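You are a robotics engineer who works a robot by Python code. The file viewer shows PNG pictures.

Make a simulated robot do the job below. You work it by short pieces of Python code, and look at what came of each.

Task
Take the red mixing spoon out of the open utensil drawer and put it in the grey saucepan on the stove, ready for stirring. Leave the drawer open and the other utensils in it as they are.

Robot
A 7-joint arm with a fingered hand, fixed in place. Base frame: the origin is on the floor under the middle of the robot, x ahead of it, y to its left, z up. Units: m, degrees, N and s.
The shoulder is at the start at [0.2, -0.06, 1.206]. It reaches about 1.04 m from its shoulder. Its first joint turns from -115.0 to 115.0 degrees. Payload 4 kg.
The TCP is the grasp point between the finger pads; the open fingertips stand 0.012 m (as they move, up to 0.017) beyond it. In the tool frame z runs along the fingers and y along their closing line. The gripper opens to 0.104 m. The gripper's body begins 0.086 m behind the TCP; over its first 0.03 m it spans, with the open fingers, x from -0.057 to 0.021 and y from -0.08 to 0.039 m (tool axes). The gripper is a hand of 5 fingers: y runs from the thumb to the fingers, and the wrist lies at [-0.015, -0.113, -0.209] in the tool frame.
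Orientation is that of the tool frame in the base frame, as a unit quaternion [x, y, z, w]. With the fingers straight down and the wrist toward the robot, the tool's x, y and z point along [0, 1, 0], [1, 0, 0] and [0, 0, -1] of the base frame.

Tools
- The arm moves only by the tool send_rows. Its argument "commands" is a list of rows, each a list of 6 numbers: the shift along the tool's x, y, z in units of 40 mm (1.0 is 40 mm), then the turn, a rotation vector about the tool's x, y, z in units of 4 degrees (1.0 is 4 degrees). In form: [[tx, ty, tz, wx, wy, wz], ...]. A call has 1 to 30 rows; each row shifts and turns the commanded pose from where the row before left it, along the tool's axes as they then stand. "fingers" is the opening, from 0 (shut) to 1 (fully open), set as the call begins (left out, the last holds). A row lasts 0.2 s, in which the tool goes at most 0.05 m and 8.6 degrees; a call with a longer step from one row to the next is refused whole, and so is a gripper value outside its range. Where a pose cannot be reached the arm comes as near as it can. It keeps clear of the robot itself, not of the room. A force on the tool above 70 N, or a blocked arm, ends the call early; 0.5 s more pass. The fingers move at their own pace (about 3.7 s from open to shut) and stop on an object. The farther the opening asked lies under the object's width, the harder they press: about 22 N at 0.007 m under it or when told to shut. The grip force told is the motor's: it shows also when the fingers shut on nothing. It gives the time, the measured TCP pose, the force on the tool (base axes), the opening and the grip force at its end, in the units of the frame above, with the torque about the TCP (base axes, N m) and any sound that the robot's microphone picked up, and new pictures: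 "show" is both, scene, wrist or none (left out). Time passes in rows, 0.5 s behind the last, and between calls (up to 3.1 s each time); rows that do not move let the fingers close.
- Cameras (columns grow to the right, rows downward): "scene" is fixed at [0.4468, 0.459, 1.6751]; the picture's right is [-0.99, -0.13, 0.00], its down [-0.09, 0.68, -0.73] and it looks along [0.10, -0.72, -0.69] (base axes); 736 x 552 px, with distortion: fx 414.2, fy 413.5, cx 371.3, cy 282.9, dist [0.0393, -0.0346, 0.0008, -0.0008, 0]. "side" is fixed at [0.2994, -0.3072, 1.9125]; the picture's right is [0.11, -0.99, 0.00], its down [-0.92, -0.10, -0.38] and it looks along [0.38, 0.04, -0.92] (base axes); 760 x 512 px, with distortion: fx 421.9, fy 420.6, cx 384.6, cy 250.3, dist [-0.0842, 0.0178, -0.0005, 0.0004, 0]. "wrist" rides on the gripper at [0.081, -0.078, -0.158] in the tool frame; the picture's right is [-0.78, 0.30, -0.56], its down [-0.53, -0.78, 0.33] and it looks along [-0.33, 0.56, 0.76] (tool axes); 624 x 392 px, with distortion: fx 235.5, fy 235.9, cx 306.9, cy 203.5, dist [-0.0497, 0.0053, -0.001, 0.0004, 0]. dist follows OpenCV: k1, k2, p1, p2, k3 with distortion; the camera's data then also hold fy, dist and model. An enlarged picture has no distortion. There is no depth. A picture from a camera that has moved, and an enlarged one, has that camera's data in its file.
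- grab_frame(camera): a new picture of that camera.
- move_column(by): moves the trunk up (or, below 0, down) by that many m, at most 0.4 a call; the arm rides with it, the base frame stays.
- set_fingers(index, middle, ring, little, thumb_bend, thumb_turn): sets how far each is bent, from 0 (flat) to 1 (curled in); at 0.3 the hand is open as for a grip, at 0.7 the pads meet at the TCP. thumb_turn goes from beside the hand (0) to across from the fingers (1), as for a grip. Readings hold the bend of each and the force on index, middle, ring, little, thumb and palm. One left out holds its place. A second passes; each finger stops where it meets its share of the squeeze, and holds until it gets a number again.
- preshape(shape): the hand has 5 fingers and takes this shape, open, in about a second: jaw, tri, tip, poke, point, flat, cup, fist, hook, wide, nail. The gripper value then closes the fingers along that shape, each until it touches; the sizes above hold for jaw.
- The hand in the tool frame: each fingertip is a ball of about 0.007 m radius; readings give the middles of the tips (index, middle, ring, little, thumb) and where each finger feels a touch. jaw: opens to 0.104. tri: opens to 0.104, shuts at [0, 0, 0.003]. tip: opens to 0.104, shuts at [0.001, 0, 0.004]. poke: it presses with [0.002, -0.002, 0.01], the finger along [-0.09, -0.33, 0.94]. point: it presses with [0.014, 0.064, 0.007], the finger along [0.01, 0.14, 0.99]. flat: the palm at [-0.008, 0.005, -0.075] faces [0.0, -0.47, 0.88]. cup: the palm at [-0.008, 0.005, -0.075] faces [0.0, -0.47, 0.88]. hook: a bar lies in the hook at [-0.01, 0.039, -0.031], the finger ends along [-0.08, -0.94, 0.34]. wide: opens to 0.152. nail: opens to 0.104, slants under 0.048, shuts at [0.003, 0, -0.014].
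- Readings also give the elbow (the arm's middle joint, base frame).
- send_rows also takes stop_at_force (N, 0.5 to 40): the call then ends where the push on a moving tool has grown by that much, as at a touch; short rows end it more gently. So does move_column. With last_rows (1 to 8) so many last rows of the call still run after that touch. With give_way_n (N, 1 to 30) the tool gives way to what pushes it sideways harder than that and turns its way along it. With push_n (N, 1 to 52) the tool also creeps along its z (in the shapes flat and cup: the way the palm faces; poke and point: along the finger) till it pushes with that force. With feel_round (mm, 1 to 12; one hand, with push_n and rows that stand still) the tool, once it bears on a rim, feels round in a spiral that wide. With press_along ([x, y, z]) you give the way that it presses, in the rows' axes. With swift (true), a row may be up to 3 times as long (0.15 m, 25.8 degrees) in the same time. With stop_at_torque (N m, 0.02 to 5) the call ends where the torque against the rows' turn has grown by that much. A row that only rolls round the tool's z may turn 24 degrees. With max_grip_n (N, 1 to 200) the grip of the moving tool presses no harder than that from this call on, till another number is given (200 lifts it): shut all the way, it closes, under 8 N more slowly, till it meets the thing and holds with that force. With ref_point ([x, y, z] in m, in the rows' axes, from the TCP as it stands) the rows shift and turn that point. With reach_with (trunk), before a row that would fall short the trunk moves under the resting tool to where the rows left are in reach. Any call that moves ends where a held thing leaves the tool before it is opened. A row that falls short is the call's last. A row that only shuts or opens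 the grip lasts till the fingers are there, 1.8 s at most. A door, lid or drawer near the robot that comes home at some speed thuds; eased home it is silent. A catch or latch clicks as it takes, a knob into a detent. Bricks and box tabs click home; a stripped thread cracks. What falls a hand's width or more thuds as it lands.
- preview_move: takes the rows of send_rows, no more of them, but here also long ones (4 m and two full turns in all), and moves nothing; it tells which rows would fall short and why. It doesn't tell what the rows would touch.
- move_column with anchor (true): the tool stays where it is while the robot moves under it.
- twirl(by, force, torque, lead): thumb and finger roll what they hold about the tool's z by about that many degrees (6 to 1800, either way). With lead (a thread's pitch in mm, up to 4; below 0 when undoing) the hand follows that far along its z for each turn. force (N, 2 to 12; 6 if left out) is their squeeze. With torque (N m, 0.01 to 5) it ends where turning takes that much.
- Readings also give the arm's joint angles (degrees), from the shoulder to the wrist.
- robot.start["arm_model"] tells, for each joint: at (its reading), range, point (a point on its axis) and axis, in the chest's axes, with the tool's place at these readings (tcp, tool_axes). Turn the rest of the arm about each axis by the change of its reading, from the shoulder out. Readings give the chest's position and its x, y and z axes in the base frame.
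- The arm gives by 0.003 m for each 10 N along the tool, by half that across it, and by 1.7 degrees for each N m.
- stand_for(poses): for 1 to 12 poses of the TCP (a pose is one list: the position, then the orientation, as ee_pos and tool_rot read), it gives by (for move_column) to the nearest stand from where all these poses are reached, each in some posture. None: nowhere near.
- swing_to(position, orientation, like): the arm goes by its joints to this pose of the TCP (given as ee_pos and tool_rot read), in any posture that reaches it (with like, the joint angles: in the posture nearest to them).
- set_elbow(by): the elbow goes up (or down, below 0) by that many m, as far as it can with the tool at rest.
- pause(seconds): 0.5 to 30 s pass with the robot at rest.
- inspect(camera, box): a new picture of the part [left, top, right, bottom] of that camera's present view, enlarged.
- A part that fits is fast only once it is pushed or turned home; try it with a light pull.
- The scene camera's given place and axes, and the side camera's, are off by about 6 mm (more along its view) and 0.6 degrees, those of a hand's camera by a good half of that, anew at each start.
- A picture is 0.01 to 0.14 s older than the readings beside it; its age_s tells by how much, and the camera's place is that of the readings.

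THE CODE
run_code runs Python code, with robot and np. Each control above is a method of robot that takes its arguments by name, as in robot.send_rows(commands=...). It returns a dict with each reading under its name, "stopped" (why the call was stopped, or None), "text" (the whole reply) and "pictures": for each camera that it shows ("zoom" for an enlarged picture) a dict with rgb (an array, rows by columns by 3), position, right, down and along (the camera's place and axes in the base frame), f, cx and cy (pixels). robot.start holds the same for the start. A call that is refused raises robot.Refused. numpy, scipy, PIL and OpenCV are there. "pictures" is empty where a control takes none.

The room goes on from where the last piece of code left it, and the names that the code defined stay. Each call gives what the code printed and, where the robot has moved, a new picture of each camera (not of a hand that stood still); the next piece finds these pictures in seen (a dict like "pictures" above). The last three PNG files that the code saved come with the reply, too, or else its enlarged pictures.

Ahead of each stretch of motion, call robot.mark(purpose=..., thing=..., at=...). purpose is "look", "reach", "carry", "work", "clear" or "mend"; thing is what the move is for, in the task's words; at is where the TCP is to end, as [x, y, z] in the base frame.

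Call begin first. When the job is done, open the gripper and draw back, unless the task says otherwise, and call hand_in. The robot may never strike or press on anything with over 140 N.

Request:
begin()

```text
The code runs in /workdir/runs/start0.
t: 0.0
ee_pos: [0.2869, -0.448, 1.3577]
tool_rot: [0.708, 0.707, -0.001, 0.0]
contact_force: [0.1, 1.0, 0.0]
wrist_torque: [0.0, 0.01, 0.0]
finger_gap: 0.1037
grasp_force: 0.0
shape: jaw
bend: [0.3, 0.3, 0.3, 0.3, 0.3, 0.97]
finger forces: [0.0, 0.0, 0.0, 0.0, 0.0, 0.1]
fingertips: [[0.0052, 0.0571, 0.0033], [-0.0105, 0.0586, 0.0036], [-0.0282, 0.0588, 0.0], [-0.0425, 0.0573, -0.0194], [-0.0004, -0.06, 0.0023]]
joint angles: [83.8, -1.3, -9.7, 106.9, 37.4, 79.7, -102.2]
elbow: [0.1977, -0.0885, 1.6322]
trunk travel left (down, up): [-0.741, 0.169]
chest position: [0.2004, -0.0013, 1.2062]
chest axes: [[1.0, -0.0004, -0.0004], [0.0004, 1.0, 0.0007], [0.0004, -0.0007, 1.0]]
at 0 s; pictures: scene, wrist, side
```

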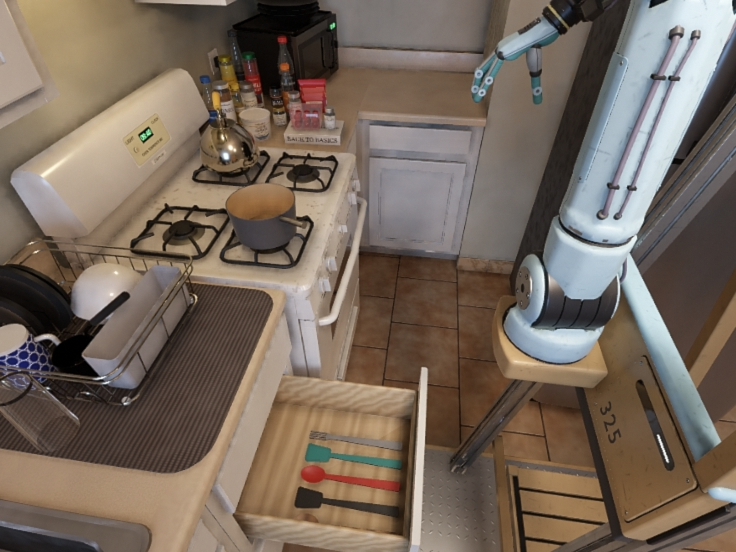

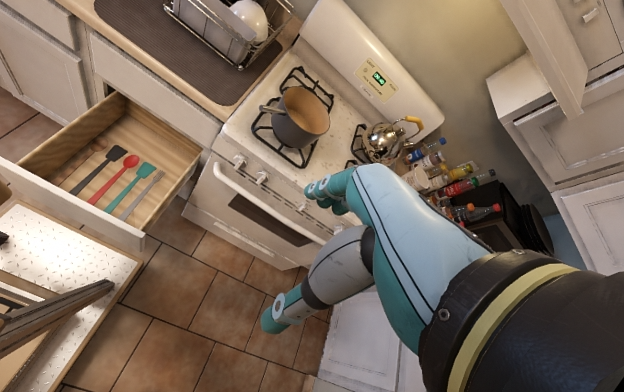

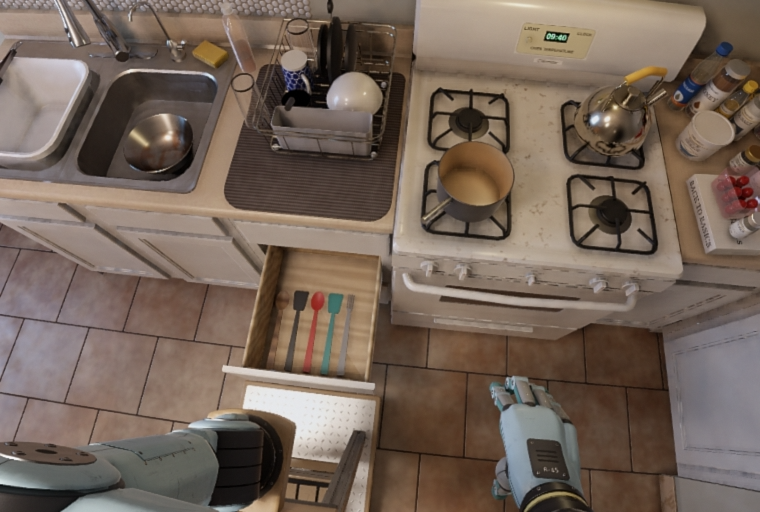

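```python
print(robot.start.keys())
print(robot.start['arm_model'])
for k,v in robot.start['pictures'].items(): print(k,{a:b for a,b in v.items() if a!='rgb'})
z1=robot.inspect(camera='scene',box=[260,390,440,540])
z2=robot.inspect(camera='side',box=[235,265,395,395])
z3=robot.inspect(camera='wrist',box=[30,120,200,240])
for z in (z1,z2,z3): print({a:(b if a!='rgb' else b.shape) for a,b in z['pictures']['zoom'].items()})
```

```text
dict_keys(['stopped', 'text', 't', 'ee_pos', 'tool_rot', 'contact_force', 'wrist_torque', 'finger_gap', 'grasp_force', 'shape', 'bend', 'finger forces', 'fingertips', 'joint angles', 'elbow', 'trunk travel left (down, up)', 'chest position', 'chest axes', 'pictures', 'arm_model'])
{'at': [83.8, -1.32, -9.74, 106.87, 37.4, 79.67, -102.19], 'range': [[-112.0, 112.0], [-18.0, 155.0], [-147.0, 147.0], [2.0, 147.0], [-164.0, 164.0], [-115.0, 115.0], [-172.0, 172.0]], 'point': [[-0.0005, -0.0593, -0.0995], [-0.0005, -0.0592, 0.0005], [-0.0009, -0.0562, 0.1277], [-0.0042, -0.0891, 0.4253], [-0.0121, -0.2156, 0.4317], [-0.027, -0.4614, 0.3632], [0.0152, -0.4615, 0.3073]], 'axis': [[0.0004, -0.0007, -1.0], [0.9941, 0.108, 0.0004], [-0.0029, 0.0236, 0.9997], [0.9981, -0.0617, 0.0044], [-0.0583, -0.9617, -0.2678], [0.7803, -0.2112, 0.5886], [0.6021, -0.0007, -0.7984]], 'slides': [False, False, False, False, False, False, False], 'tcp': [0.0866, -0.4466, 0.154], 'tool_axes': [[0.0004, 1.0, -0.0006], [1.0, -0.0004, 0.0003], [0.0003, -0.0006, -1.0]]}
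scene {'position': array([0.4468, 0.459 , 1.6751]), 'right': array([-0.9913, -0.1315,  0.    ]), 'down': array([-0.0901,  0.6792, -0.7284]), 'along': array([ 0.0958, -0.722 , -0.6852]), 'f': 414.2, 'cx': 371.3, 'cy': 282.9, 'fy': 413.5, 'dist': array([ 0.0393, -0.0346,  0.0008, -0.0008,  0.    ]), 'model': 'radial', 'age_s': 0.082}
wrist {'position': array([ 0.2099, -0.3666,  1.5172]), 'right': array([ 0.2947, -0.7757,  0.558 ]), 'down': array([-0.7763, -0.5349, -0.3335]), 'along': array([ 0.5572, -0.3349, -0.7599]), 'f': 235.5, 'cx': 306.9, 'cy': 203.5, 'fy': 235.9, 'dist': array([-0.0497,  0.0053, -0.001 ,  0.0004,  0.    ]), 'model': 'radial', 'age_s': 0.081}
side {'position': array([ 0.2994, -0.3072,  1.9125]), 'right': array([ 0.1072, -0.9942,  0.    ]), 'down': array([-0.9188, -0.0991, -0.382 ]), 'along': array([ 0.3798,  0.041 , -0.9242]), 'f': 421.9, 'cx': 384.6, 'cy': 250.3, 'fy': 420.6, 'dist': array([-0.0842,  0.0178, -0.0005,  0.0004,  0.    ]), 'model': 'radial', 'age_s': 0.082}
{'position': array([0.4468, 0.459 , 1.6751]), 'right': array([-0.9913, -0.1315,  0.    ]), 'down': array([-0.0901,  0.6792, -0.7284]), 'along': array([ 0.0958, -0.722 , -0.6852]), 'f': 1540.4, 'cx': 446.4, 'cy': -396.7, 'age_s': 0.082, 'rgb': (550, 736, 3)}
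{'position': array([ 0.2994, -0.3072,  1.9125]), 'right': array([ 0.1072, -0.9942,  0.    ]), 'down': array([-0.9188, -0.0991, -0.382 ]), 'along': array([ 0.3798,  0.041 , -0.9242]), 'f': 1614.4, 'cx': 652.4, 'cy': -56.6, 'age_s': 0.082, 'rgb': (511, 760, 3)}
{'position': array([ 0.2099, -0.3666,  1.5172]), 'right': array([ 0.2947, -0.7757,  0.558 ]), 'down': array([-0.7763, -0.5349, -0.3335]), 'along': array([ 0.5572, -0.3349, -0.7599]), 'f': 710.1, 'cx': 924.5, 'cy': 269.2, 'age_s': 0.081, 'rgb': (388, 624, 3)}
at 0 s; pictures: 002_zoom.png, 003_zoom.png, 004_zoom.png
```

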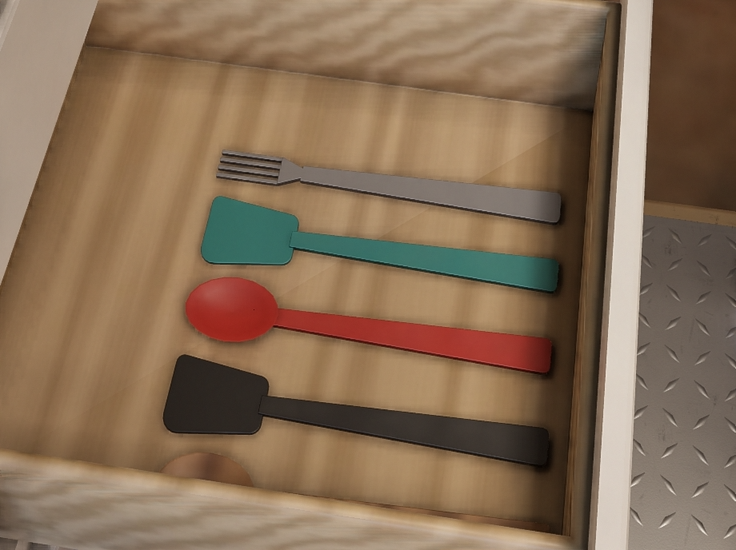

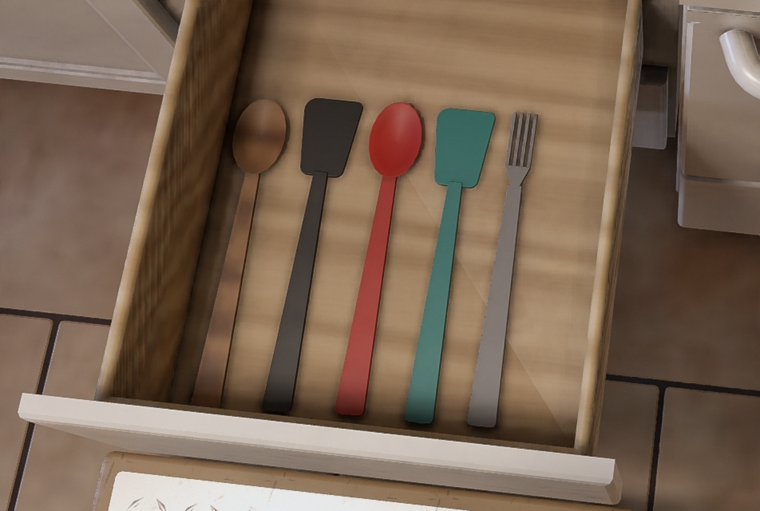

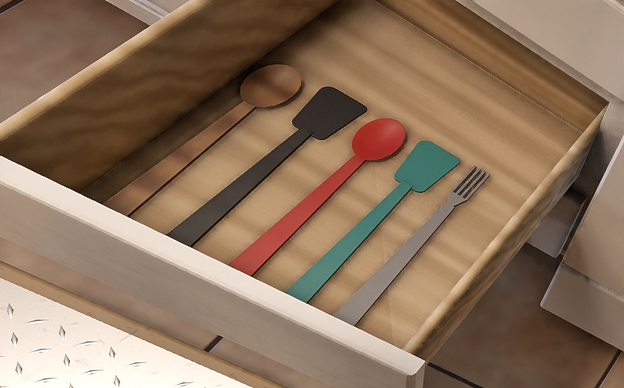

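```python
import cv2
from scipy.spatial.transform import Rotation as R
from PIL import Image
def ray(c,u,v):
    if 'dist' in c:
        K=np.array([[c['f'],0,c['cx']],[0,c.get('fy',c['f']),c['cy']],[0,0,1]])
        x,y=cv2.undistortPoints(np.array([[[u,v]]],float),K,np.array(c['dist'])).ravel()
    else:
        x=(u-c['cx'])/c['f'];y=(v-c['cy'])/c['f']
    d=x*np.array(c['right'])+y*np.array(c['down'])+np.array(c['along'])
    return np.array(c['position']),d/np.linalg.norm(d)
def tri(*obs):
    A=np.zeros((3,3));b=np.zeros(3);rs=[]
    for c,u,v in obs:
        p,d=ray(c,u,v);M=np.eye(3)-np.outer(d,d);A+=M;b+=M@p;rs.append((p,M))
    X=np.linalg.solve(A,b)
    return X.round(4),[round(float(np.linalg.norm(M@(X-p))),4) for p,M in rs]
def onz(c,u,v,z):
    p,d=ray(c,u,v);return (p+d*(z-p[2])/d[2]).round(4)
def proj(c,X):
    X=np.atleast_2d(X)-np.array(c['position'])
    P=np.stack([X@np.array(c['right']),X@np.array(c['down']),X@np.array(c['along'])],1)
    K=np.array([[c['f'],0,c['cx']],[0,c.get('fy',c['f']),c['cy']],[0,0,1]])
    return cv2.projectPoints(P,np.zeros(3),np.zeros(3),K,np.array(c.get('dist',np.zeros(5)),float))[0].reshape(-1,2)
A,B,C=[z['pictures']['zoom'] for z in (z1,z2,z3)]
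print('red neck',tri((A,277,318),(B,388,177),(C,359,158)),tri((A,277,318),(B,388,177)))
print('red tip',tri((A,185,306),(B,402,102),(C,401,122)))
print('red end',tri((A,551,356),(B,349,415)))
print('teal neck',tri((A,292,239),(B,455,182),(C,406,184)))
print('teal end',tri((A,558,275),(B,418,423)))
print('black neck',tri((A,261,404),(B,320,172),(C,305,131)))
print('black end',tri((A,548,446),(B,277,412)))
print('fork neck',tri((A,301,174),(B,515,185),(C,448,206)))
print('fork end',tri((A,561,207),(B,482,427)))
print('drawer front corner top', tri((B,614,460),(C,424,362)))
z4=robot.inspect(camera='scene',box=[205,165,325,275])
z5=robot.inspect(camera='side',box=[405,130,535,245])
z6=robot.inspect(camera='wrist',box=[245,70,345,170])
```

```text
red neck (array([ 0.6427, -0.0191,  0.4209]), [0.0046, 0.0057, 0.0098]) (array([ 0.6464, -0.0198,  0.4271]), [0.0007, 0.0007])
red tip (array([ 0.7188, -0.02  ,  0.4173]), [0.0043, 0.0048, 0.0084])
red end (array([ 0.4294, -0.021 ,  0.4233]), [0.0013, 0.0013])
teal neck (array([ 0.6434, -0.082 ,  0.4232]), [0.0048, 0.0065, 0.011])
teal end (array([ 0.429 , -0.0836,  0.4258]), [0.0012, 0.0012])
black neck (array([0.6404, 0.0458, 0.4204]), [0.0056, 0.0061, 0.0113])
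black end (array([0.4257, 0.0435, 0.4217]), [0.0007, 0.0007])
fork neck (array([ 0.6468, -0.1382,  0.422 ]), [0.0055, 0.0066, 0.0118])
fork end (array([ 0.4313, -0.1405,  0.4259]), [0.0016, 0.0016])
drawer front corner top (array([ 0.4006, -0.2625,  0.6092]), [0.0044, 0.0044])
at 0 s; pictures: 005_zoom.png, 006_zoom.png, 007_zoom.png
```

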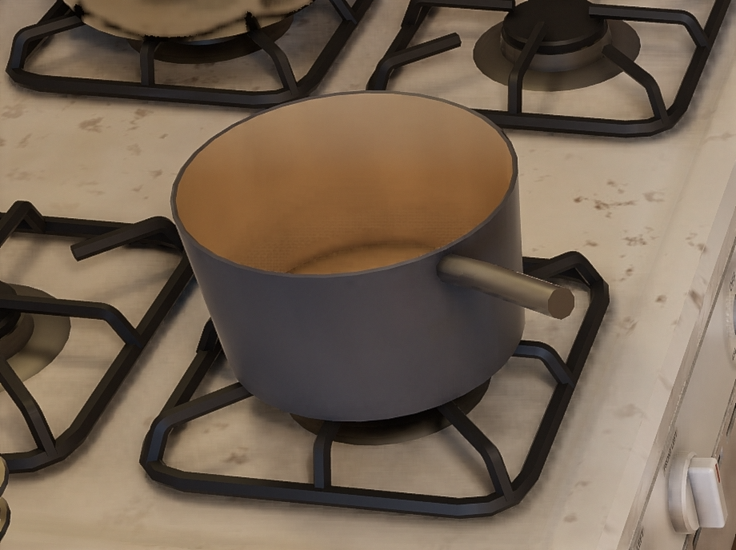

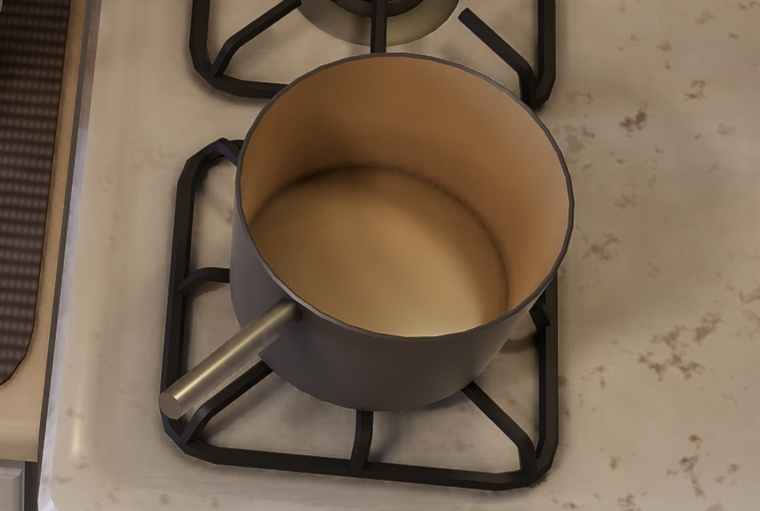

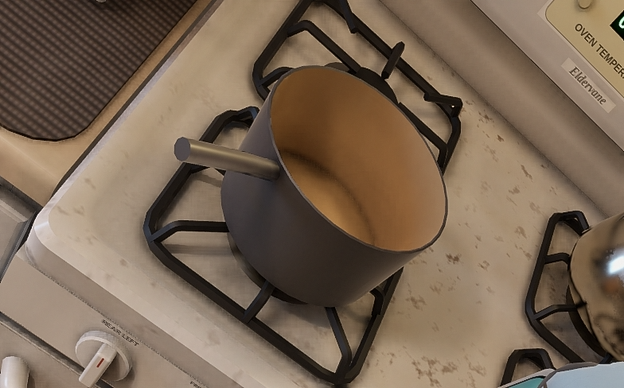

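```python
from scipy.optimize import least_squares
D,E,F=[z['pictures']['zoom'] for z in (z4,z5,z6)]
print('pan handle end',tri((D,561,303),(E,171,406),(F,182,150)),tri((D,561,303),(E,171,406)))
rimD=[(171,202),(182,167),(220,130),(290,101),(365,91),(440,99),(495,126),(518,168),(508,200),(470,236),(400,264),(320,277),(250,272),(200,250),(177,224)]
rimE=[(236,185),(245,140),(280,92),(330,63),(390,53),(460,64),(520,100),(560,150),(574,205),(560,262),(520,310),(470,332),(410,338),(350,328),(295,298),(255,252)]
rimF=[(270,115),(277,82),(310,66),(360,76),(410,120),(440,170),(447,212),(435,242),(400,252),(360,242),(315,212),(282,167)]
def fitcirc(obs,x0):
    def res(p):
        r=[]
        for c,pts in obs:
            for u,v in pts:
                o,d=ray(c,u,v);X=o+d*(p[2]-o[2])/d[2]
                r.append(np.hypot(X[0]-p[0],X[1]-p[1])-p[3])
        return r
    s=least_squares(res,x0);return s.x.round(4),np.std(s.fun).round(4)
print(fitcirc([(D,rimD),(E,rimE),(F,rimF)],[0.85,-0.45,0.9,0.1]))
print(fitcirc([(D,rimD),(E,rimE)],[0.85,-0.45,0.9,0.1]))
botD=[(243,385),(280,408),(340,421),(400,417),(460,398),(505,365),(523,335)]
botE=[(233,305),(265,362),(310,394),(375,411),(440,402),(480,374)]
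botF=[(221,200),(232,240),(265,280),(300,300),(335,306)]
print('bottom',fitcirc([(D,botD),(E,botE),(F,botF)],[0.85,-0.45,0.8,0.1]))
print('bottom',fitcirc([(D,botD),(E,botE)],[0.85,-0.45,0.8,0.1]))
S=robot.start['pictures']
z7=robot.inspect(camera='scene',box=[190,330,460,552])
z8=robot.inspect(camera='side',box=[200,190,420,400])
```

```text
pan handle end (array([ 0.7179, -0.3474,  1.0744]), [0.0069, 0.0046, 0.0106]) (array([ 0.7194, -0.3471,  1.0821]), [0.0002, 0.0002])
(array([ 0.8675, -0.4664,  1.0603,  0.0923]), np.float64(0.0102))
(array([ 0.8695, -0.4635,  1.0681,  0.0917]), np.float64(0.0015))
bottom (array([ 0.8656, -0.4669,  0.9561,  0.0805]), np.float64(0.0083))
bottom (array([ 0.8699, -0.4647,  0.966 ,  0.0833]), np.float64(0.0004))
at 0 s; pictures: 008_zoom.png, 009_zoom.png
```

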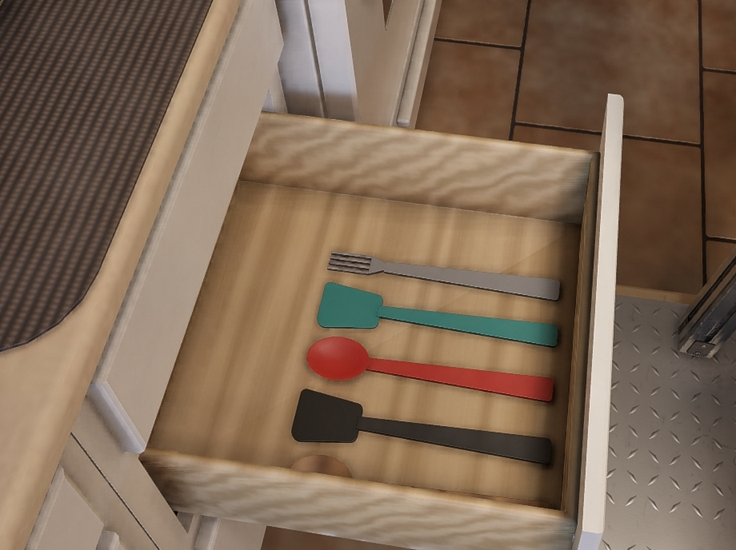

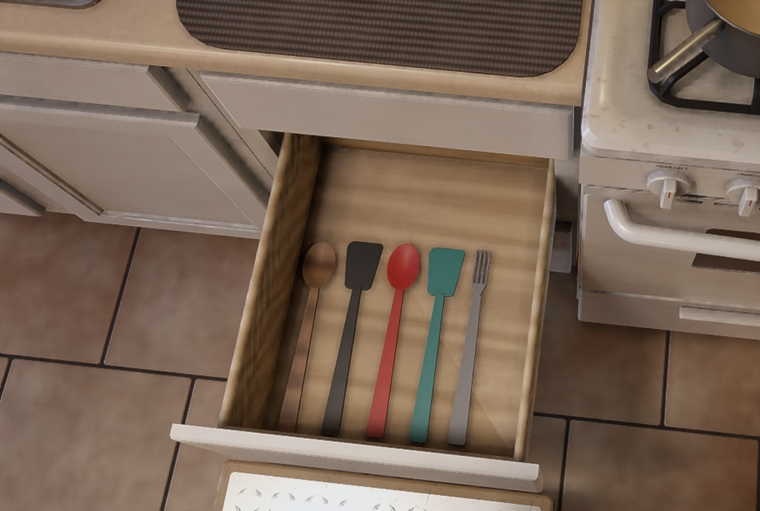

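```python
G,H=[z['pictures']['zoom'] for z in (z7,z8)]
print('front panel corner inner',tri((G,609,94),(H,538,465)))
print('front panel corner outer',tri((G,623,96),(H,538,477)))
for n,c,u,v in [('right wall front',H,520,460),('right wall back',H,551,162),('left wall front',H,224,427),('left wall back',H,289,134),('panel left',H,173,424)]:
    print(n,onz(c,u,v,0.57),onz(c,u,v,0.60))
print('wall front top', tri((G,594,154),(H,520,460)))
print('floor corner',onz(G,581,224,0.42),onz(G,240,181,0.42))
print('upper drawer corner',tri((G,91,385),(H,203,76)), tri((G,139,453),(H,241,128)))
print('mat corner', onz(H,540,77,0.92),'counter edge',onz(H,400,88,0.92),onz(H,580,100,0.92))
za=robot.inspect(camera='scene',box=[292,455,410,500])
zb=robot.inspect(camera='side',box=[270,283,360,380])
zc=robot.inspect(camera='wrist',box=[80,148,150,210])
```

```text
front panel corner inner (array([ 0.3963, -0.2671,  0.6667]), [0.0021, 0.0021])
front panel corner outer (array([ 0.3814, -0.2683,  0.6646]), [0.0036, 0.0036])
right wall front [ 0.4096 -0.2406  0.57  ] [ 0.4072 -0.2421  0.6   ]
right wall back [ 0.8237 -0.2343  0.57  ] [ 0.812  -0.2359  0.6   ]
left wall front [0.4091 0.148  0.57  ] [0.4067 0.1379 0.6   ]
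left wall back [0.8264 0.1515 0.57  ] [0.8146 0.1413 0.6   ]
panel left [0.4057 0.2151 0.57  ] [0.4033 0.2034 0.6   ]
wall front top (array([ 0.4063, -0.2406,  0.5794]), [0.0025, 0.0025])
floor corner [ 0.4088 -0.2349  0.42  ] [ 0.8697 -0.2371  0.42  ]
upper drawer corner (array([0.7893, 0.1807, 0.8337]), [0.0027, 0.0027]) (array([0.787 , 0.1797, 0.6811]), [0.0024, 0.0024])
mat corner [ 0.7862 -0.2299  0.92  ] counter edge [ 0.7563 -0.0781  0.92  ] [ 0.763  -0.2768  0.92  ]
at 0 s; pictures: 010_zoom.png, 011_zoom.png, 012_zoom.png
```

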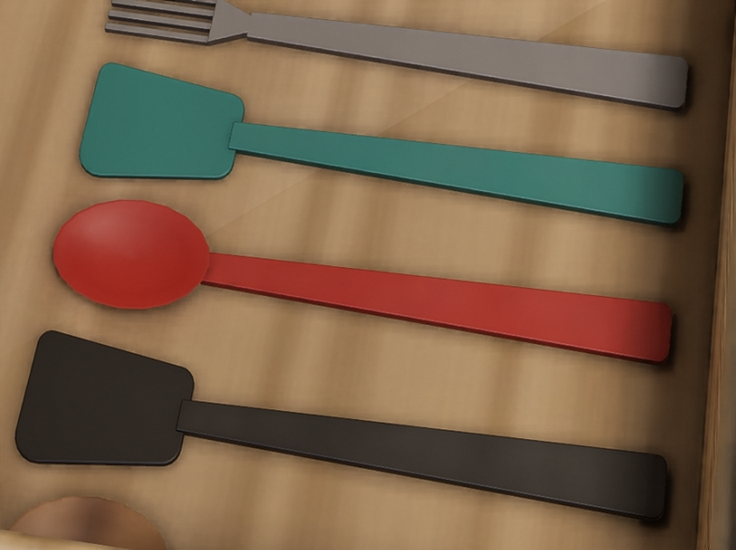

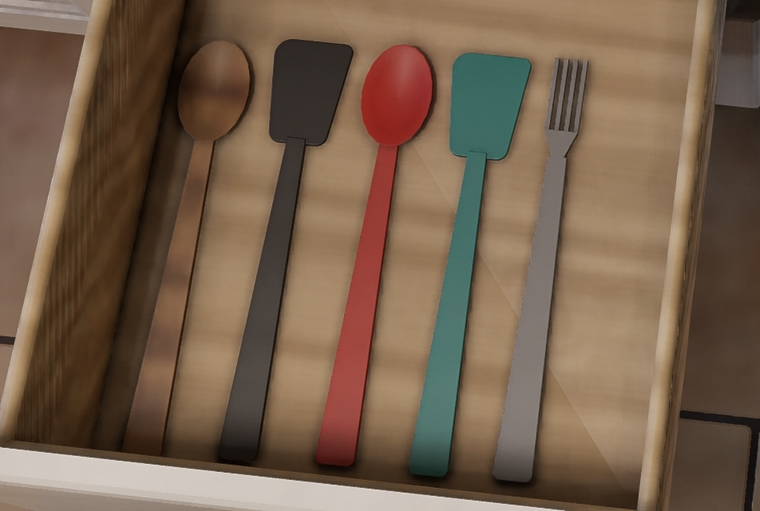

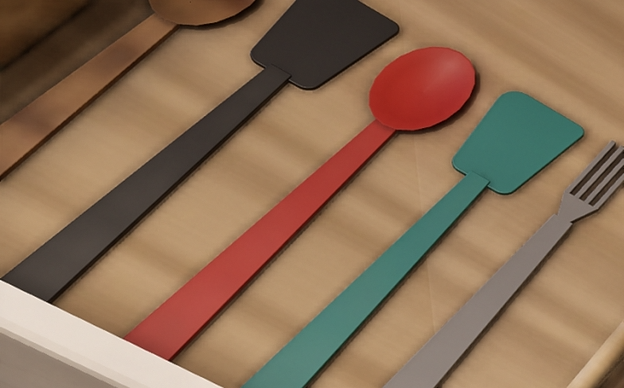

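```python
am=robot.start['arm_model']
q0=np.array(am['at']);PT=np.array(am['point']);AX=np.array(am['axis']);AX/=np.linalg.norm(AX,axis=1)[:,None];RG=np.array(am['range'])
chest=np.array(robot.start['chest position'])
def fk(q,ch=None):
    ch=chest if ch is None else ch
    Rm=np.eye(3);t=np.zeros(3);pts=[];axs=[]
    for i in range(7):
        pts.append(Rm@PT[i]+t+ch);axs.append(Rm@AX[i])
        Ri=R.from_rotvec(AX[i]*np.radians(q[i]-q0[i])).as_matrix()
        t=t+Rm@(PT[i]-Ri@PT[i]);Rm=Rm@Ri
    return Rm@np.array(am['tcp'])+t+ch,Rm@np.array(am['tool_axes']).T,np.array(pts),np.array(axs)
def Rdown(yaw):  # yaw 0: wrist toward robot
    return R.from_euler('z',yaw,degrees=True)*R.from_matrix(np.array([[0,1,0],[1,0,0],[0,0,-1.]]).T)
def rows_from(p0,R0,poses):
    out=[];p=np.array(p0,float);Rc=R0
    for pn,Rn in poses:
        out.append(list(Rc.inv().apply(np.array(pn)-p)/0.04)+list(np.degrees((Rc.inv()*Rn).as_rotvec())/4))
        p=np.array(pn,float);Rc=Rn
    return [[float(a) for a in r] for r in out]
p0=np.array(robot.start['ee_pos']);R0=R.from_quat(robot.start['tool_rot'])
for yaw in (90,-90):
    poses=[([0.5,-0.2,1.1],Rdown(yaw/2)),([0.57,-0.02,0.8],Rdown(yaw)),([0.57,-0.02,0.425],Rdown(yaw))]
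    print(yaw,robot.preview_move(commands=rows_from(p0,R0,poses))['text'])
    print(robot.stand_for(poses=[list(poses[-1][0])+list(poses[-1][1].as_quat())])['text'])
robot.inspect(camera='scene',box=[450,0,630,130])
robot.inspect(camera='side',box=[450,365,630,512]);
```

```text
90 would fall short: row 3 (row 3: the arm would meet the robot's body; short by 0.011 m and 0.0 degrees; another posture of the arm reaches the last pose; with reach_with the robot looks for a place from which the rows are in reach)
fingertips at the last pose, as now bent (base frame): [[0.565, 0.04, 0.425], [0.582, 0.041, 0.424], [0.599, 0.041, 0.428], [0.614, 0.039, 0.447], [0.572, -0.077, 0.426]]
by: -0.1
-90 would fall short: row 1, 2, 3 (row 1: joint 2, 4 at its end (1 is at the shoulder); short by 0.167 m and 18.0 degrees; another posture of the arm reaches the last pose; with reach_with the robot looks for a place from which the rows are in reach)
fingertips at the last pose, as now bent (base frame): [[0.577, -0.076, 0.425], [0.56, -0.077, 0.424], [0.543, -0.077, 0.428], [0.528, -0.075, 0.447], [0.571, 0.041, 0.426]]
by: -0.1
at 0 s; pictures: scene, wrist, side, 017_zoom.png, 018_zoom.png
```

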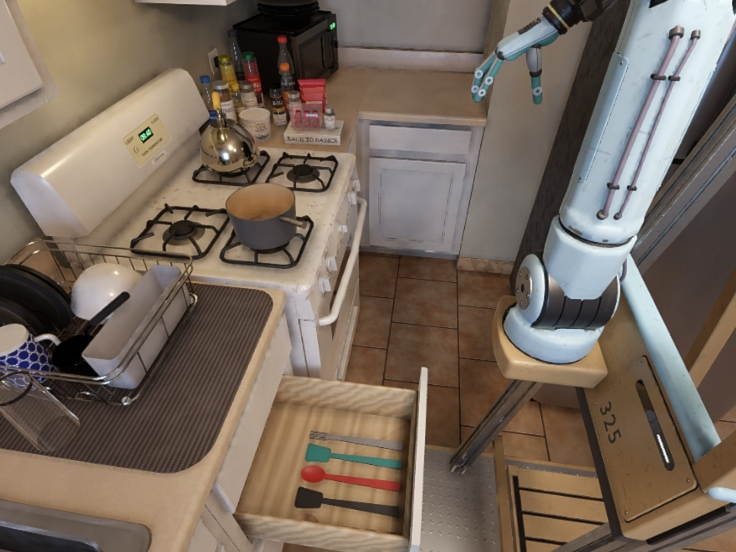

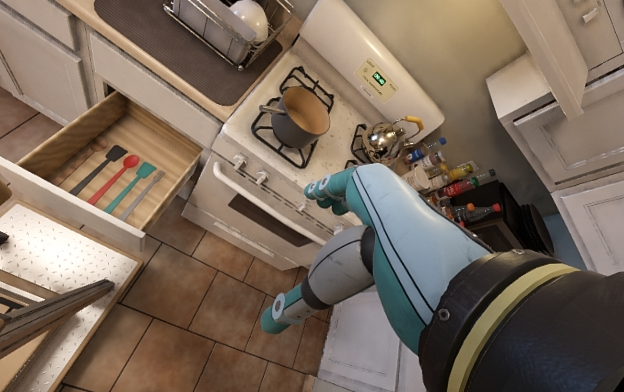

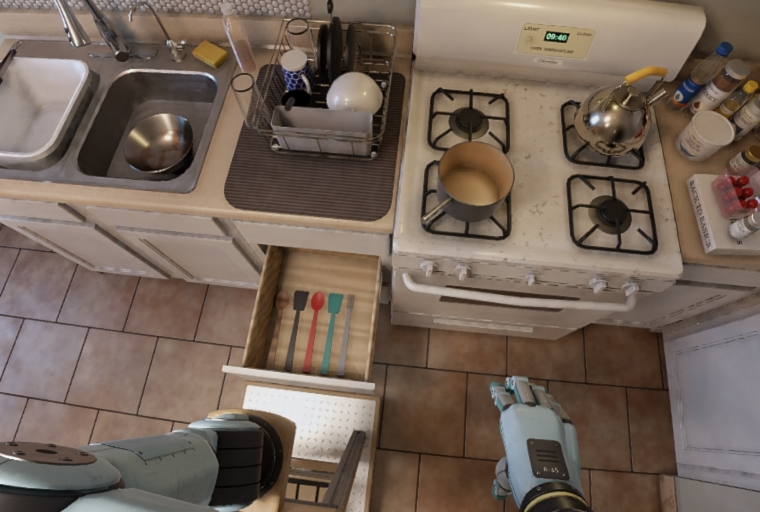

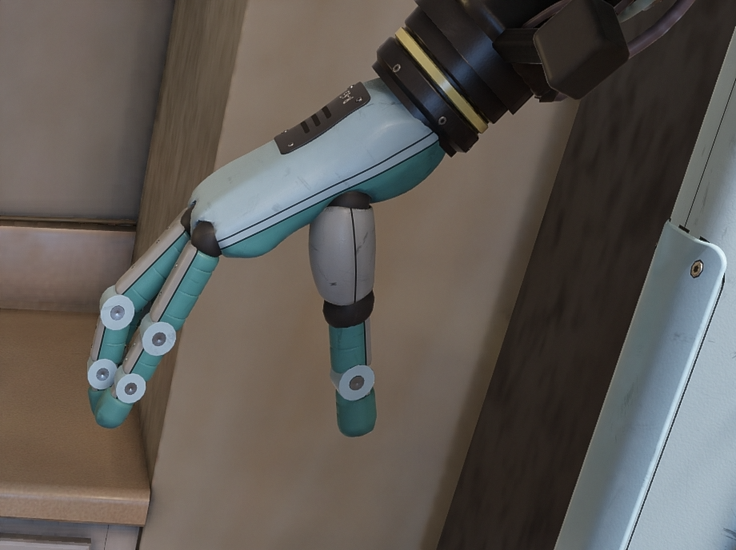

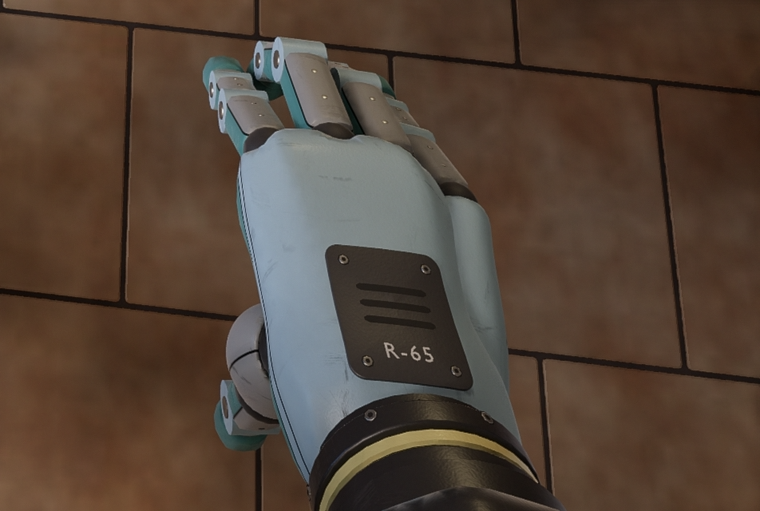

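```python
np.set_printoptions(suppress=True,precision=4,linewidth=160)
def ik(p,Rt,qs,ch,w=0.0003):
    def res(q):
        t,Rm,_,_=fk(q,ch)
        return np.r_[t-p,0.3*(Rt*R.from_matrix(Rm).inv()).as_rotvec(),w*np.radians(q-qs),w*0.5*np.radians(q[2])]
    s=least_squares(res,np.clip(qs,RG[:,0]+.1,RG[:,1]-.1),bounds=(RG[:,0],RG[:,1]))
    return s.x,np.linalg.norm(s.fun[:6])
from scipy.spatial.transform import Slerp
def track(poses,qs,ch,n=6):
    p,Rm,_,_=fk(qs,ch);Rc=R.from_matrix(Rm)
    for pn,Rn in poses:
        sl=Slerp([0,1],R.concatenate([Rc,Rn]));em=0
        for s in np.linspace(0,1,n+1)[1:]:
            qs,e=ik(p+(np.array(pn)-p)*s,sl(s),qs,ch);em=max(e,em)
        _,_,pts,axs=fk(qs,ch)
        print(np.round(pn,3),qs.round(0),round(em,4),'elbow',pts[3].round(2),'wrist',pts[5].round(2),'ax6',axs[5].round(2))
        p=np.array(pn);Rc=Rn
    return qs
ch=chest+[0,0,-0.12]
pan=np.array([0.8695,-0.464])
def place(yaw,sgn,tilt=31):
    Rt=Rdown(yaw)*R.from_euler('y',-sgn*tilt,degrees=True)
    b=Rt.apply([sgn,0,0]);bh=b[:2]/np.linalg.norm(b[:2])
    return np.r_[pan+0.078*bh,0.972]-0.16*b,Rt
print('opt1');track([([0.55,-0.25,1.1],Rdown(45)),([0.565,-0.02,0.8],Rdown(90)),([0.565,-0.02,0.425],Rdown(90)),([0.565,-0.02,0.8],Rdown(90)),([0.6,-0.15,1.15],Rdown(60)),place(0,-1)],q0,ch)
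print('opt2');track([([0.55,-0.35,1.1],Rdown(-45)),([0.565,-0.02,0.8],Rdown(-90)),([0.565,-0.02,0.425],Rdown(-90)),([0.565,-0.02,0.8],Rdown(-90)),([0.6,-0.25,1.15],Rdown(-80)),place(-60,1)],q0,ch)
```

```text
opt1
[ 0.55 -0.25  1.1 ] [  57.    5.   13.  123.   43.   60. -114.] 0.0 elbow [ 0.25 -0.12  1.51] wrist [ 0.48 -0.34  1.31] ax6 [0.8  0.23 0.55]
[ 0.565 -0.02   0.8  ] [  29.   44.   21.  133.   58.   26. -160.] 0.0 elbow [ 0.49 -0.2   1.37] wrist [ 0.58 -0.13  1.01] ax6 [0.94 0.28 0.21]
[ 0.565 -0.02   0.425] [  36.  100.   24.   96.   45.    9. -172.] 0.0 elbow [ 0.54 -0.29  0.98] wrist [ 0.58 -0.13  0.63] ax6 [0.99 0.11 0.08]
[ 0.565 -0.02   0.8  ] [  33.   45.   25.  133.   54.   23. -156.] 0.0 elbow [ 0.48 -0.22  1.36] wrist [ 0.58 -0.13  1.01] ax6 [0.91 0.33 0.25]
[ 0.6  -0.15  1.15] [  34.    3.    5.  117.   41.   66. -108.] 0.0 elbow [ 0.25 -0.09  1.51] wrist [ 0.56 -0.26  1.36] ax6 [0.64 0.51 0.57]
[ 0.87  -0.405  1.054] [ 38.  52.  -4.  58.  54.  67. -51.] 0.0 elbow [ 0.48 -0.28  1.32] wrist [ 0.76 -0.53  1.23] ax6 [0.62 0.3  0.72]
opt2
[ 0.55 -0.35  1.1 ] [ 72.  -3.  30. 131.  -4.  15.   8.] 0.0 elbow [ 0.22 -0.07  1.51] wrist [ 0.46 -0.28  1.31] ax6 [ 0.62  0.78 -0.08]
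[ 0.565 -0.02   0.8  ] [-25.  41.  -1. 134. -60.  39. 172.] 0.0 elbow [0.48 0.07 1.38] wrist [0.55 0.09 1.01] ax6 [-0.99  0.11 -0.08]
[ 0.565 -0.02   0.425] [-44.  98. -18.  97. -39.  14. 172.] 0.0 elbow [0.51 0.22 0.99] wrist [0.55 0.09 0.63] ax6 [-0.99  0.11 -0.08]
[ 0.565 -0.02   0.8  ] [-40.  43. -19. 134. -46.  29. 159.] 0.0 elbow [0.45 0.14 1.37] wrist [0.55 0.09 1.01] ax6 [-0.93  0.28 -0.21]
[ 0.6  -0.25  1.15] [ -8.  -2. -20. 121. -44.  54.  93.] 0.0 elbow [ 0.23 -0.07  1.51] wrist [ 0.57 -0.14  1.36] ax6 [-0.19  0.78 -0.6 ]
[ 0.818 -0.494  1.054] [ 20.  48.  -8.  64. -45.  59.  46.] 0.0 elbow [ 0.52 -0.18  1.34] wrist [ 0.84 -0.35  1.24] ax6 [ 0.04  0.68 -0.73]
at 0 s; pictures: none, as the robot has not moved
```

```python
def ik3(p,Rt,qs,ch,q3):
    def res(q):
        t,Rm,_,_=fk(q,ch)
        return np.r_[t-p,0.3*(Rt*R.from_matrix(Rm).inv()).as_rotvec(),0.1*np.radians(q[2]-q3)]
    s=least_squares(res,qs);return s.x,np.linalg.norm(s.fun)
for name,yaw,seed in [('opt1',90,[20,100,10,96,70,25,-170]),('opt2',-90,[-30,100,-10,96,-70,25,170])]:
  for dz in (-0.1,-0.2,-0.3,-0.4):
    for q3 in (-20,0,20,35):
        q3*=np.sign(yaw)
        c=chest+[0,0,dz]
        q,e=ik3(np.array([0.565,-0.02,0.425]),Rdown(yaw),np.array(seed,float),c,q3)
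        _,_,pts,axs=fk(q,c)
        print(name,dz,q.round(0),round(e,4),'elbow',pts[3].round(2),'p5',pts[4].round(2),'ax5',axs[4].round(2))
```

```text
opt1 -0.1 [ -11.  101.  -20.   93.  110.   60. -191.] 0.0 elbow [0.6  0.   0.99] p5 [ 0.62 -0.04  0.87] ax5 [-0.16 -0.38 -0.91]
opt1 -0.1 [  11.   98.   -0.   93.   93.   36. -197.] 0.0 elbow [ 0.61 -0.14  1.01] p5 [ 0.63 -0.14  0.89] ax5 [-0.18  0.03 -0.98]
opt1 -0.1 [  32.  101.   20.   93.   59.   13. -183.] 0.0 elbow [ 0.55 -0.27  0.99] p5 [ 0.58 -0.24  0.87] ax5 [-0.01  0.41 -0.91]
opt1 -0.1 [ 49. 110.  35.  93. -60.  13. -80.] 0.0 elbow [ 0.47 -0.34  0.93] p5 [ 0.52 -0.29  0.83] ax5 [ 0.22  0.62 -0.75]
opt1 -0.2 [ -10.   88.  -20.  108.  106.   60. -194.] 0.0 elbow [0.62 0.   0.98] p5 [ 0.63 -0.04  0.87] ax5 [-0.21 -0.37 -0.9 ]
opt1 -0.2 [  11.   84.    0.  108.   95.   36. -200.] 0.0 elbow [ 0.62 -0.14  1.01] p5 [ 0.63 -0.14  0.88] ax5 [-0.2   0.04 -0.98]
opt1 -0.2 [  32.   88.   20.  108.   76.   13. -196.] 0.0 elbow [ 0.57 -0.27  0.98] p5 [ 0.6  -0.24  0.87] ax5 [-0.06  0.42 -0.91]
opt1 -0.2 [  48.   96.   35.  108.  111.  -10. -242.] 0.0 elbow [ 0.49 -0.36  0.93] p5 [ 0.54 -0.3   0.82] ax5 [ 0.15  0.66 -0.74]
opt1 -0.3 [  -9.   74.  -20.  120.  100.   58. -193.] 0.0 elbow [ 0.61 -0.01  0.99] p5 [ 0.63 -0.05  0.87] ax5 [-0.2  -0.33 -0.92]
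opt1 -0.3 [  11.   70.   -0.  120.   93.   36. -197.] 0.0 elbow [ 0.61 -0.14  1.01] p5 [ 0.62 -0.14  0.89] ax5 [-0.17  0.03 -0.98]
opt1 -0.3 [  31.   74.   20.  120.   79.   15. -193.] 0.0 elbow [ 0.57 -0.26  0.99] p5 [ 0.6  -0.23  0.87] ax5 [-0.06  0.38 -0.92]
opt1 -0.3 [  46.   81.   35.  120.  131.   -5. -253.] 0.0 elbow [ 0.51 -0.35  0.94] p5 [ 0.56 -0.29  0.83] ax5 [ 0.09  0.62 -0.78]
opt1 -0.4 [  -8.   59.  -20.  128.   91.   54. -187.] 0.0 elbow [ 0.58 -0.02  1.  ] p5 [ 0.61 -0.06  0.88] ax5 [-0.1  -0.29 -0.95]
opt1 -0.4 [  11.   56.   -0.  128.   84.   36. -187.] 0.0 elbow [ 0.57 -0.13  1.01] p5 [ 0.6  -0.14  0.89] ax5 [-0.07  0.01 -1.  ]
opt1 -0.4 [  29.   59.   20.  128.   71.   19. -179.] 0.0 elbow [ 0.54 -0.24  1.  ] p5 [ 0.58 -0.21  0.88] ax5 [ 0.01  0.3  -0.95]
opt1 -0.4 [  43.   65.   35.  128.   20.    8. -132.] 0.0 elbow [ 0.51 -0.32  0.96] p5 [ 0.55 -0.27  0.85] ax5 [ 0.1   0.52 -0.85]
opt2 -0.1 [  -2.  101.   20.   93. -102.   58.  197.] 0.0 elbow [ 0.61 -0.03  0.99] p5 [0.62 0.01 0.87] ax5 [-0.26  0.33 -0.91]
opt2 -0.1 [-24.  98.  -0.  93. -81.  34. 198.] 0.0 elbow [0.58 0.11 1.01] p5 [0.59 0.11 0.89] ax5 [-0.17 -0.08 -0.98]
opt2 -0.1 [-46. 101. -20.  93. -25.  13. 161.] 0.0 elbow [0.49 0.22 0.99] p5 [0.53 0.2  0.87] ax5 [ 0.07 -0.41 -0.91]
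opt2 -0.1 [-63. 110. -35.  93.  61.  21.  90.] 0.0 elbow [0.4  0.27 0.93] p5 [0.46 0.24 0.83] ax5 [ 0.35 -0.56 -0.75]
opt2 -0.2 [ -2.  88.  20. 108. -98.  58. 201.] 0.0 elbow [ 0.62 -0.03  0.98] p5 [0.63 0.01 0.86] ax5 [-0.3   0.31 -0.9 ]
opt2 -0.2 [-24.  84.   0. 108. -84.  34. 201.] 0.0 elbow [0.59 0.11 1.01] p5 [0.6  0.12 0.88] ax5 [-0.2  -0.09 -0.98]
opt2 -0.2 [-45.  88. -20. 108. -40.  12. 172.] 0.0 elbow [0.51 0.23 0.98] p5 [0.54 0.2  0.86] ax5 [ 0.03 -0.43 -0.9 ]
opt2 -0.2 [-62.  97. -35. 108.  62.  17.  80.] 0.0 elbow [0.42 0.3  0.93] p5 [0.48 0.25 0.82] ax5 [ 0.29 -0.61 -0.73]
opt2 -0.3 [ -4.  74.  20. 120. -92.  55. 200.] 0.0 elbow [ 0.62 -0.02  0.99] p5 [0.62 0.02 0.87] ax5 [-0.28  0.28 -0.92]
opt2 -0.3 [-24.  70.  -0. 120. -81.  34. 198.] 0.0 elbow [0.58 0.11 1.01] p5 [0.59 0.11 0.89] ax5 [-0.17 -0.08 -0.98]
opt2 -0.3 [-44.  74. -20. 120. -50.  14. 175.] 0.0 elbow [0.51 0.22 0.99] p5 [0.55 0.19 0.87] ax5 [ 0.02 -0.39 -0.92]
opt2 -0.3 [-59.  82. -35. 120.  45.  13.  88.] 0.0 elbow [0.44 0.29 0.94] p5 [0.49 0.25 0.83] ax5 [ 0.22 -0.59 -0.77]
opt2 -0.4 [ -5.  59.  20. 129. -83.  52. 193.] 0.0 elbow [ 0.58 -0.01  1.  ] p5 [0.6  0.03 0.88] ax5 [-0.18  0.25 -0.95]
opt2 -0.4 [-24.  56.  -0. 129. -72.  35. 187.] 0.0 elbow [0.54 0.09 1.01] p5 [0.57 0.1  0.89] ax5 [-0.07 -0.03 -1.  ]
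opt2 -0.4 [-42.  59. -20. 129. -49.  20. 169.] 0.0 elbow [0.49 0.19 1.  ] p5 [0.53 0.17 0.88] ax5 [ 0.07 -0.3  -0.95]
opt2 -0.4 [-56.  65. -35. 129.   5.  14. 118.] 0.0 elbow [0.44 0.26 0.96] p5 [0.5  0.22 0.85] ax5 [ 0.21 -0.5  -0.84]
at 0 s; pictures: none, as the robot has not moved
```

```python
for name,yaw,seed,q3 in [('opt1',90,[11,70,0,120,-87,-36,-17],0),('opt2',-90,[-24,70,0,120,99,-34,18],0),('opt2',-90,[-24,70,0,120,99,-34,18],10)]:
  for zt in (0.75,0.85):
    qg,e=ik3(np.array([0.565,-0.02,zt]),Rdown(yaw),np.array(seed,float),chest,q3)
    print(name,zt,qg.round(0),e)
    pg=fk(qg)[0];u=(pg-p0)/np.linalg.norm(pg-p0)
    for s in np.linspace(0,1,9):
        t,Rm,pts,axs=fk(q0+(qg-q0)*s);d=t-p0
        print('  ',t.round(2),'dev',np.linalg.norm(d-u*(d@u)).round(2),'z',Rm[:,2].round(2),'wrist',pts[5].round(2),'elbow',pts[3].round(2))
```

```text
opt1 0.75 [ 11.  67.  -0. 122. -89. -36. -15.] 8.159320393648692e-07
   [ 0.29 -0.45  1.36] dev 0.0 z [ 0. -0. -1.] wrist [ 0.17 -0.46  1.57] elbow [ 0.2  -0.09  1.63]
   [ 0.3  -0.48  1.26] dev 0.08 z [-0.32  0.04 -0.95] wrist [ 0.26 -0.5   1.49] elbow [ 0.22 -0.15  1.62]
   [ 0.33 -0.51  1.18] dev 0.16 z [-0.55 -0.08 -0.83] wrist [ 0.35 -0.52  1.41] elbow [ 0.26 -0.2   1.6 ]
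   [ 0.38 -0.53  1.1 ] dev 0.22 z [-0.63 -0.3  -0.72] wrist [ 0.44 -0.5   1.33] elbow [ 0.31 -0.24  1.58]
   [ 0.47 -0.53  1.03] dev 0.27 z [-0.53 -0.53 -0.66] wrist [ 0.51 -0.45  1.25] elbow [ 0.38 -0.26  1.54]
   [ 0.57 -0.47  0.94] dev 0.29 z [-0.3  -0.66 -0.69] wrist [ 0.57 -0.38  1.17] elbow [ 0.44 -0.25  1.5 ]
   [ 0.64 -0.34  0.86] dev 0.26 z [-0.04 -0.6  -0.8 ] wrist [ 0.6  -0.3   1.09] elbow [ 0.5  -0.23  1.45]
   [ 0.64 -0.18  0.79] dev 0.16 z [ 0.1  -0.35 -0.93] wrist [ 0.6  -0.22  1.02] elbow [ 0.56 -0.19  1.4 ]
   [ 0.56 -0.02  0.75] dev 0.0 z [-0. -0. -1.] wrist [ 0.58 -0.13  0.96] elbow [ 0.6  -0.14  1.34]
opt1 0.85 [ 11.  52.   0. 130. -99. -37.  -3.] 1.2362814839452605e-11
   [ 0.29 -0.45  1.36] dev 0.0 z [ 0. -0. -1.] wrist [ 0.17 -0.46  1.57] elbow [ 0.2  -0.09  1.63]
   [ 0.29 -0.47  1.27] dev 0.08 z [-0.33  0.03 -0.94] wrist [ 0.26 -0.49  1.5 ] elbow [ 0.21 -0.14  1.63]
   [ 0.32 -0.5   1.2 ] dev 0.15 z [-0.56 -0.09 -0.82] wrist [ 0.34 -0.5   1.43] elbow [ 0.25 -0.18  1.61]
   [ 0.37 -0.53  1.14] dev 0.2 z [-0.64 -0.32 -0.7 ] wrist [ 0.42 -0.47  1.36] elbow [ 0.29 -0.21  1.6 ]
   [ 0.46 -0.52  1.08] dev 0.25 z [-0.52 -0.56 -0.64] wrist [ 0.49 -0.43  1.29] elbow [ 0.34 -0.22  1.57]
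   [ 0.56 -0.46  1.01] dev 0.28 z [-0.27 -0.69 -0.67] wrist [ 0.55 -0.37  1.23] elbow [ 0.4  -0.22  1.55]
   [ 0.64 -0.34  0.94] dev 0.25 z [ 0.01 -0.62 -0.79] wrist [ 0.58 -0.29  1.17] elbow [ 0.46 -0.21  1.51]
   [ 0.64 -0.18  0.88] dev 0.16 z [ 0.14 -0.34 -0.93] wrist [ 0.59 -0.21  1.11] elbow [ 0.51 -0.17  1.48]
   [ 0.56 -0.02  0.85] dev 0.0 z [-0.  0. -1.] wrist [ 0.58 -0.13  1.06] elbow [ 0.55 -0.13  1.44]
opt2 0.75 [-24.  67.  -0. 123. 101. -34.  16.] 1.1226493119258577e-06
   [ 0.29 -0.45  1.36] dev 0.0 z [ 0. -0. -1.] wrist [ 0.17 -0.46  1.57] elbow [ 0.2  -0.09  1.63]
   [ 0.42 -0.47  1.29] dev 0.12 z [ 0.06  0.15 -0.99] wrist [ 0.29 -0.5   1.49] elbow [ 0.23 -0.15  1.62]
   [ 0.55 -0.44  1.22] dev 0.22 z [ 0.08  0.31 -0.95] wrist [ 0.42 -0.49  1.41] elbow [ 0.28 -0.19  1.6 ]
   [ 0.65 -0.38  1.13] dev 0.28 z [ 0.09  0.45 -0.89] wrist [ 0.53 -0.43  1.33] elbow [ 0.35 -0.21  1.58]
   [ 0.72 -0.29  1.04] dev 0.29 z [ 0.08  0.53 -0.84] wrist [ 0.61 -0.34  1.25] elbow [ 0.43 -0.19  1.54]
   [ 0.74 -0.19  0.95] dev 0.26 z [ 0.06  0.54 -0.84] wrist [ 0.66 -0.22  1.17] elbow [ 0.5  -0.15  1.5 ]
   [ 0.71 -0.1   0.86] dev 0.19 z [ 0.03  0.46 -0.89] wrist [ 0.66 -0.1   1.09] elbow [ 0.55 -0.08  1.45]
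   [ 0.65 -0.04  0.79] dev 0.09 z [-0.01  0.28 -0.96] wrist [0.62 0.01 1.02] elbow [0.58 0.01 1.4 ]
   [ 0.56 -0.02  0.75] dev 0.0 z [-0.  0. -1.] wrist [0.55 0.09 0.96] elbow [0.57 0.1  1.34]
opt2 0.85 [-24.  52.   0. 131. 111. -36.   4.] 2.5302516443292146e-11
   [ 0.29 -0.45  1.36] dev 0.0 z [ 0. -0. -1.] wrist [ 0.17 -0.46  1.57] elbow [ 0.2  -0.09  1.63]
   [ 0.42 -0.46  1.3 ] dev 0.12 z [ 0.08  0.12 -0.99] wrist [ 0.29 -0.49  1.5 ] elbow [ 0.22 -0.14  1.63]
   [ 0.55 -0.44  1.24] dev 0.21 z [ 0.13  0.27 -0.95] wrist [ 0.41 -0.47  1.43] elbow [ 0.26 -0.17  1.61]
   [ 0.65 -0.37  1.17] dev 0.27 z [ 0.15  0.4  -0.91] wrist [ 0.51 -0.41  1.36] elbow [ 0.32 -0.18  1.6 ]
   [ 0.72 -0.29  1.09] dev 0.28 z [ 0.15  0.48 -0.86] wrist [ 0.59 -0.32  1.29] elbow [ 0.39 -0.17  1.57]
   [ 0.74 -0.19  1.01] dev 0.25 z [ 0.12  0.5  -0.86] wrist [ 0.63 -0.22  1.23] elbow [ 0.45 -0.14  1.55]
   [ 0.71 -0.1   0.94] dev 0.18 z [ 0.08  0.43 -0.9 ] wrist [ 0.64 -0.1   1.16] elbow [ 0.5  -0.08  1.51]
   [ 0.65 -0.04  0.88] dev 0.09 z [ 0.03  0.27 -0.96] wrist [0.61 0.01 1.11] elbow [ 0.52 -0.    1.48]
   [ 0.56 -0.02  0.85] dev 0.0 z [ 0. -0. -1.] wrist [0.55 0.09 1.06] elbow [0.53 0.08 1.44]
opt2 0.75 [-14.  68.  10. 123.  95. -44.  18.] 1.268428150870631e-08
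   [ 0.29 -0.45  1.36] dev 0.0 z [ 0. -0. -1.] wrist [ 0.17 -0.46  1.57] elbow [ 0.2  -0.09  1.63]
   [ 0.41 -0.47  1.29] dev 0.12 z [ 0.04  0.14 -0.99] wrist [ 0.29 -0.5   1.49] elbow [ 0.22 -0.15  1.62]
   [ 0.54 -0.45  1.21] dev 0.22 z [ 0.07  0.28 -0.96] wrist [ 0.41 -0.49  1.41] elbow [ 0.28 -0.19  1.6 ]
   [ 0.65 -0.4   1.13] dev 0.28 z [ 0.08  0.41 -0.91] wrist [ 0.53 -0.44  1.33] elbow [ 0.34 -0.22  1.58]
   [ 0.72 -0.31  1.03] dev 0.29 z [ 0.08  0.49 -0.87] wrist [ 0.61 -0.35  1.24] elbow [ 0.42 -0.21  1.54]
   [ 0.74 -0.21  0.94] dev 0.26 z [ 0.07  0.5  -0.86] wrist [ 0.66 -0.23  1.16] elbow [ 0.49 -0.18  1.5 ]
   [ 0.71 -0.12  0.85] dev 0.19 z [ 0.04  0.42 -0.9 ] wrist [ 0.66 -0.11  1.09] elbow [ 0.55 -0.12  1.45]
   [ 0.65 -0.05  0.79] dev 0.1 z [ 0.01  0.26 -0.97] wrist [0.62 0.   1.02] elbow [ 0.58 -0.04  1.39]
   [ 0.56 -0.02  0.75] dev 0.0 z [ 0. -0. -1.] wrist [0.55 0.09 0.96] elbow [0.59 0.04 1.33]
opt2 0.85 [-15.  53.  10. 131. 105. -44.   8.] 7.737431720803689e-12
   [ 0.29 -0.45  1.36] dev 0.0 z [ 0. -0. -1.] wrist [ 0.17 -0.46  1.57] elbow [ 0.2  -0.09  1.63]
   [ 0.42 -0.47  1.3 ] dev 0.12 z [ 0.07  0.11 -0.99] wrist [ 0.29 -0.49  1.5 ] elbow [ 0.22 -0.14  1.63]
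   [ 0.54 -0.44  1.24] dev 0.21 z [ 0.12  0.25 -0.96] wrist [ 0.41 -0.47  1.43] elbow [ 0.26 -0.17  1.61]
   [ 0.65 -0.38  1.17] dev 0.27 z [ 0.15  0.37 -0.92] wrist [ 0.51 -0.42  1.36] elbow [ 0.32 -0.19  1.6 ]
   [ 0.71 -0.3   1.09] dev 0.28 z [ 0.15  0.46 -0.88] wrist [ 0.59 -0.33  1.29] elbow [ 0.38 -0.18  1.57]
   [ 0.73 -0.2   1.01] dev 0.25 z [ 0.13  0.47 -0.87] wrist [ 0.63 -0.22  1.22] elbow [ 0.44 -0.16  1.54]
   [ 0.71 -0.11  0.93] dev 0.18 z [ 0.09  0.41 -0.91] wrist [ 0.64 -0.1   1.16] elbow [ 0.49 -0.11  1.51]
   [ 0.65 -0.05  0.88] dev 0.09 z [ 0.04  0.25 -0.97] wrist [0.61 0.   1.11] elbow [ 0.53 -0.04  1.47]
   [ 0.56 -0.02  0.85] dev 0.0 z [ 0. -0. -1.] wrist [0.55 0.09 1.06] elbow [0.55 0.04 1.43]
at 0 s; pictures: none, as the robot has not moved
```

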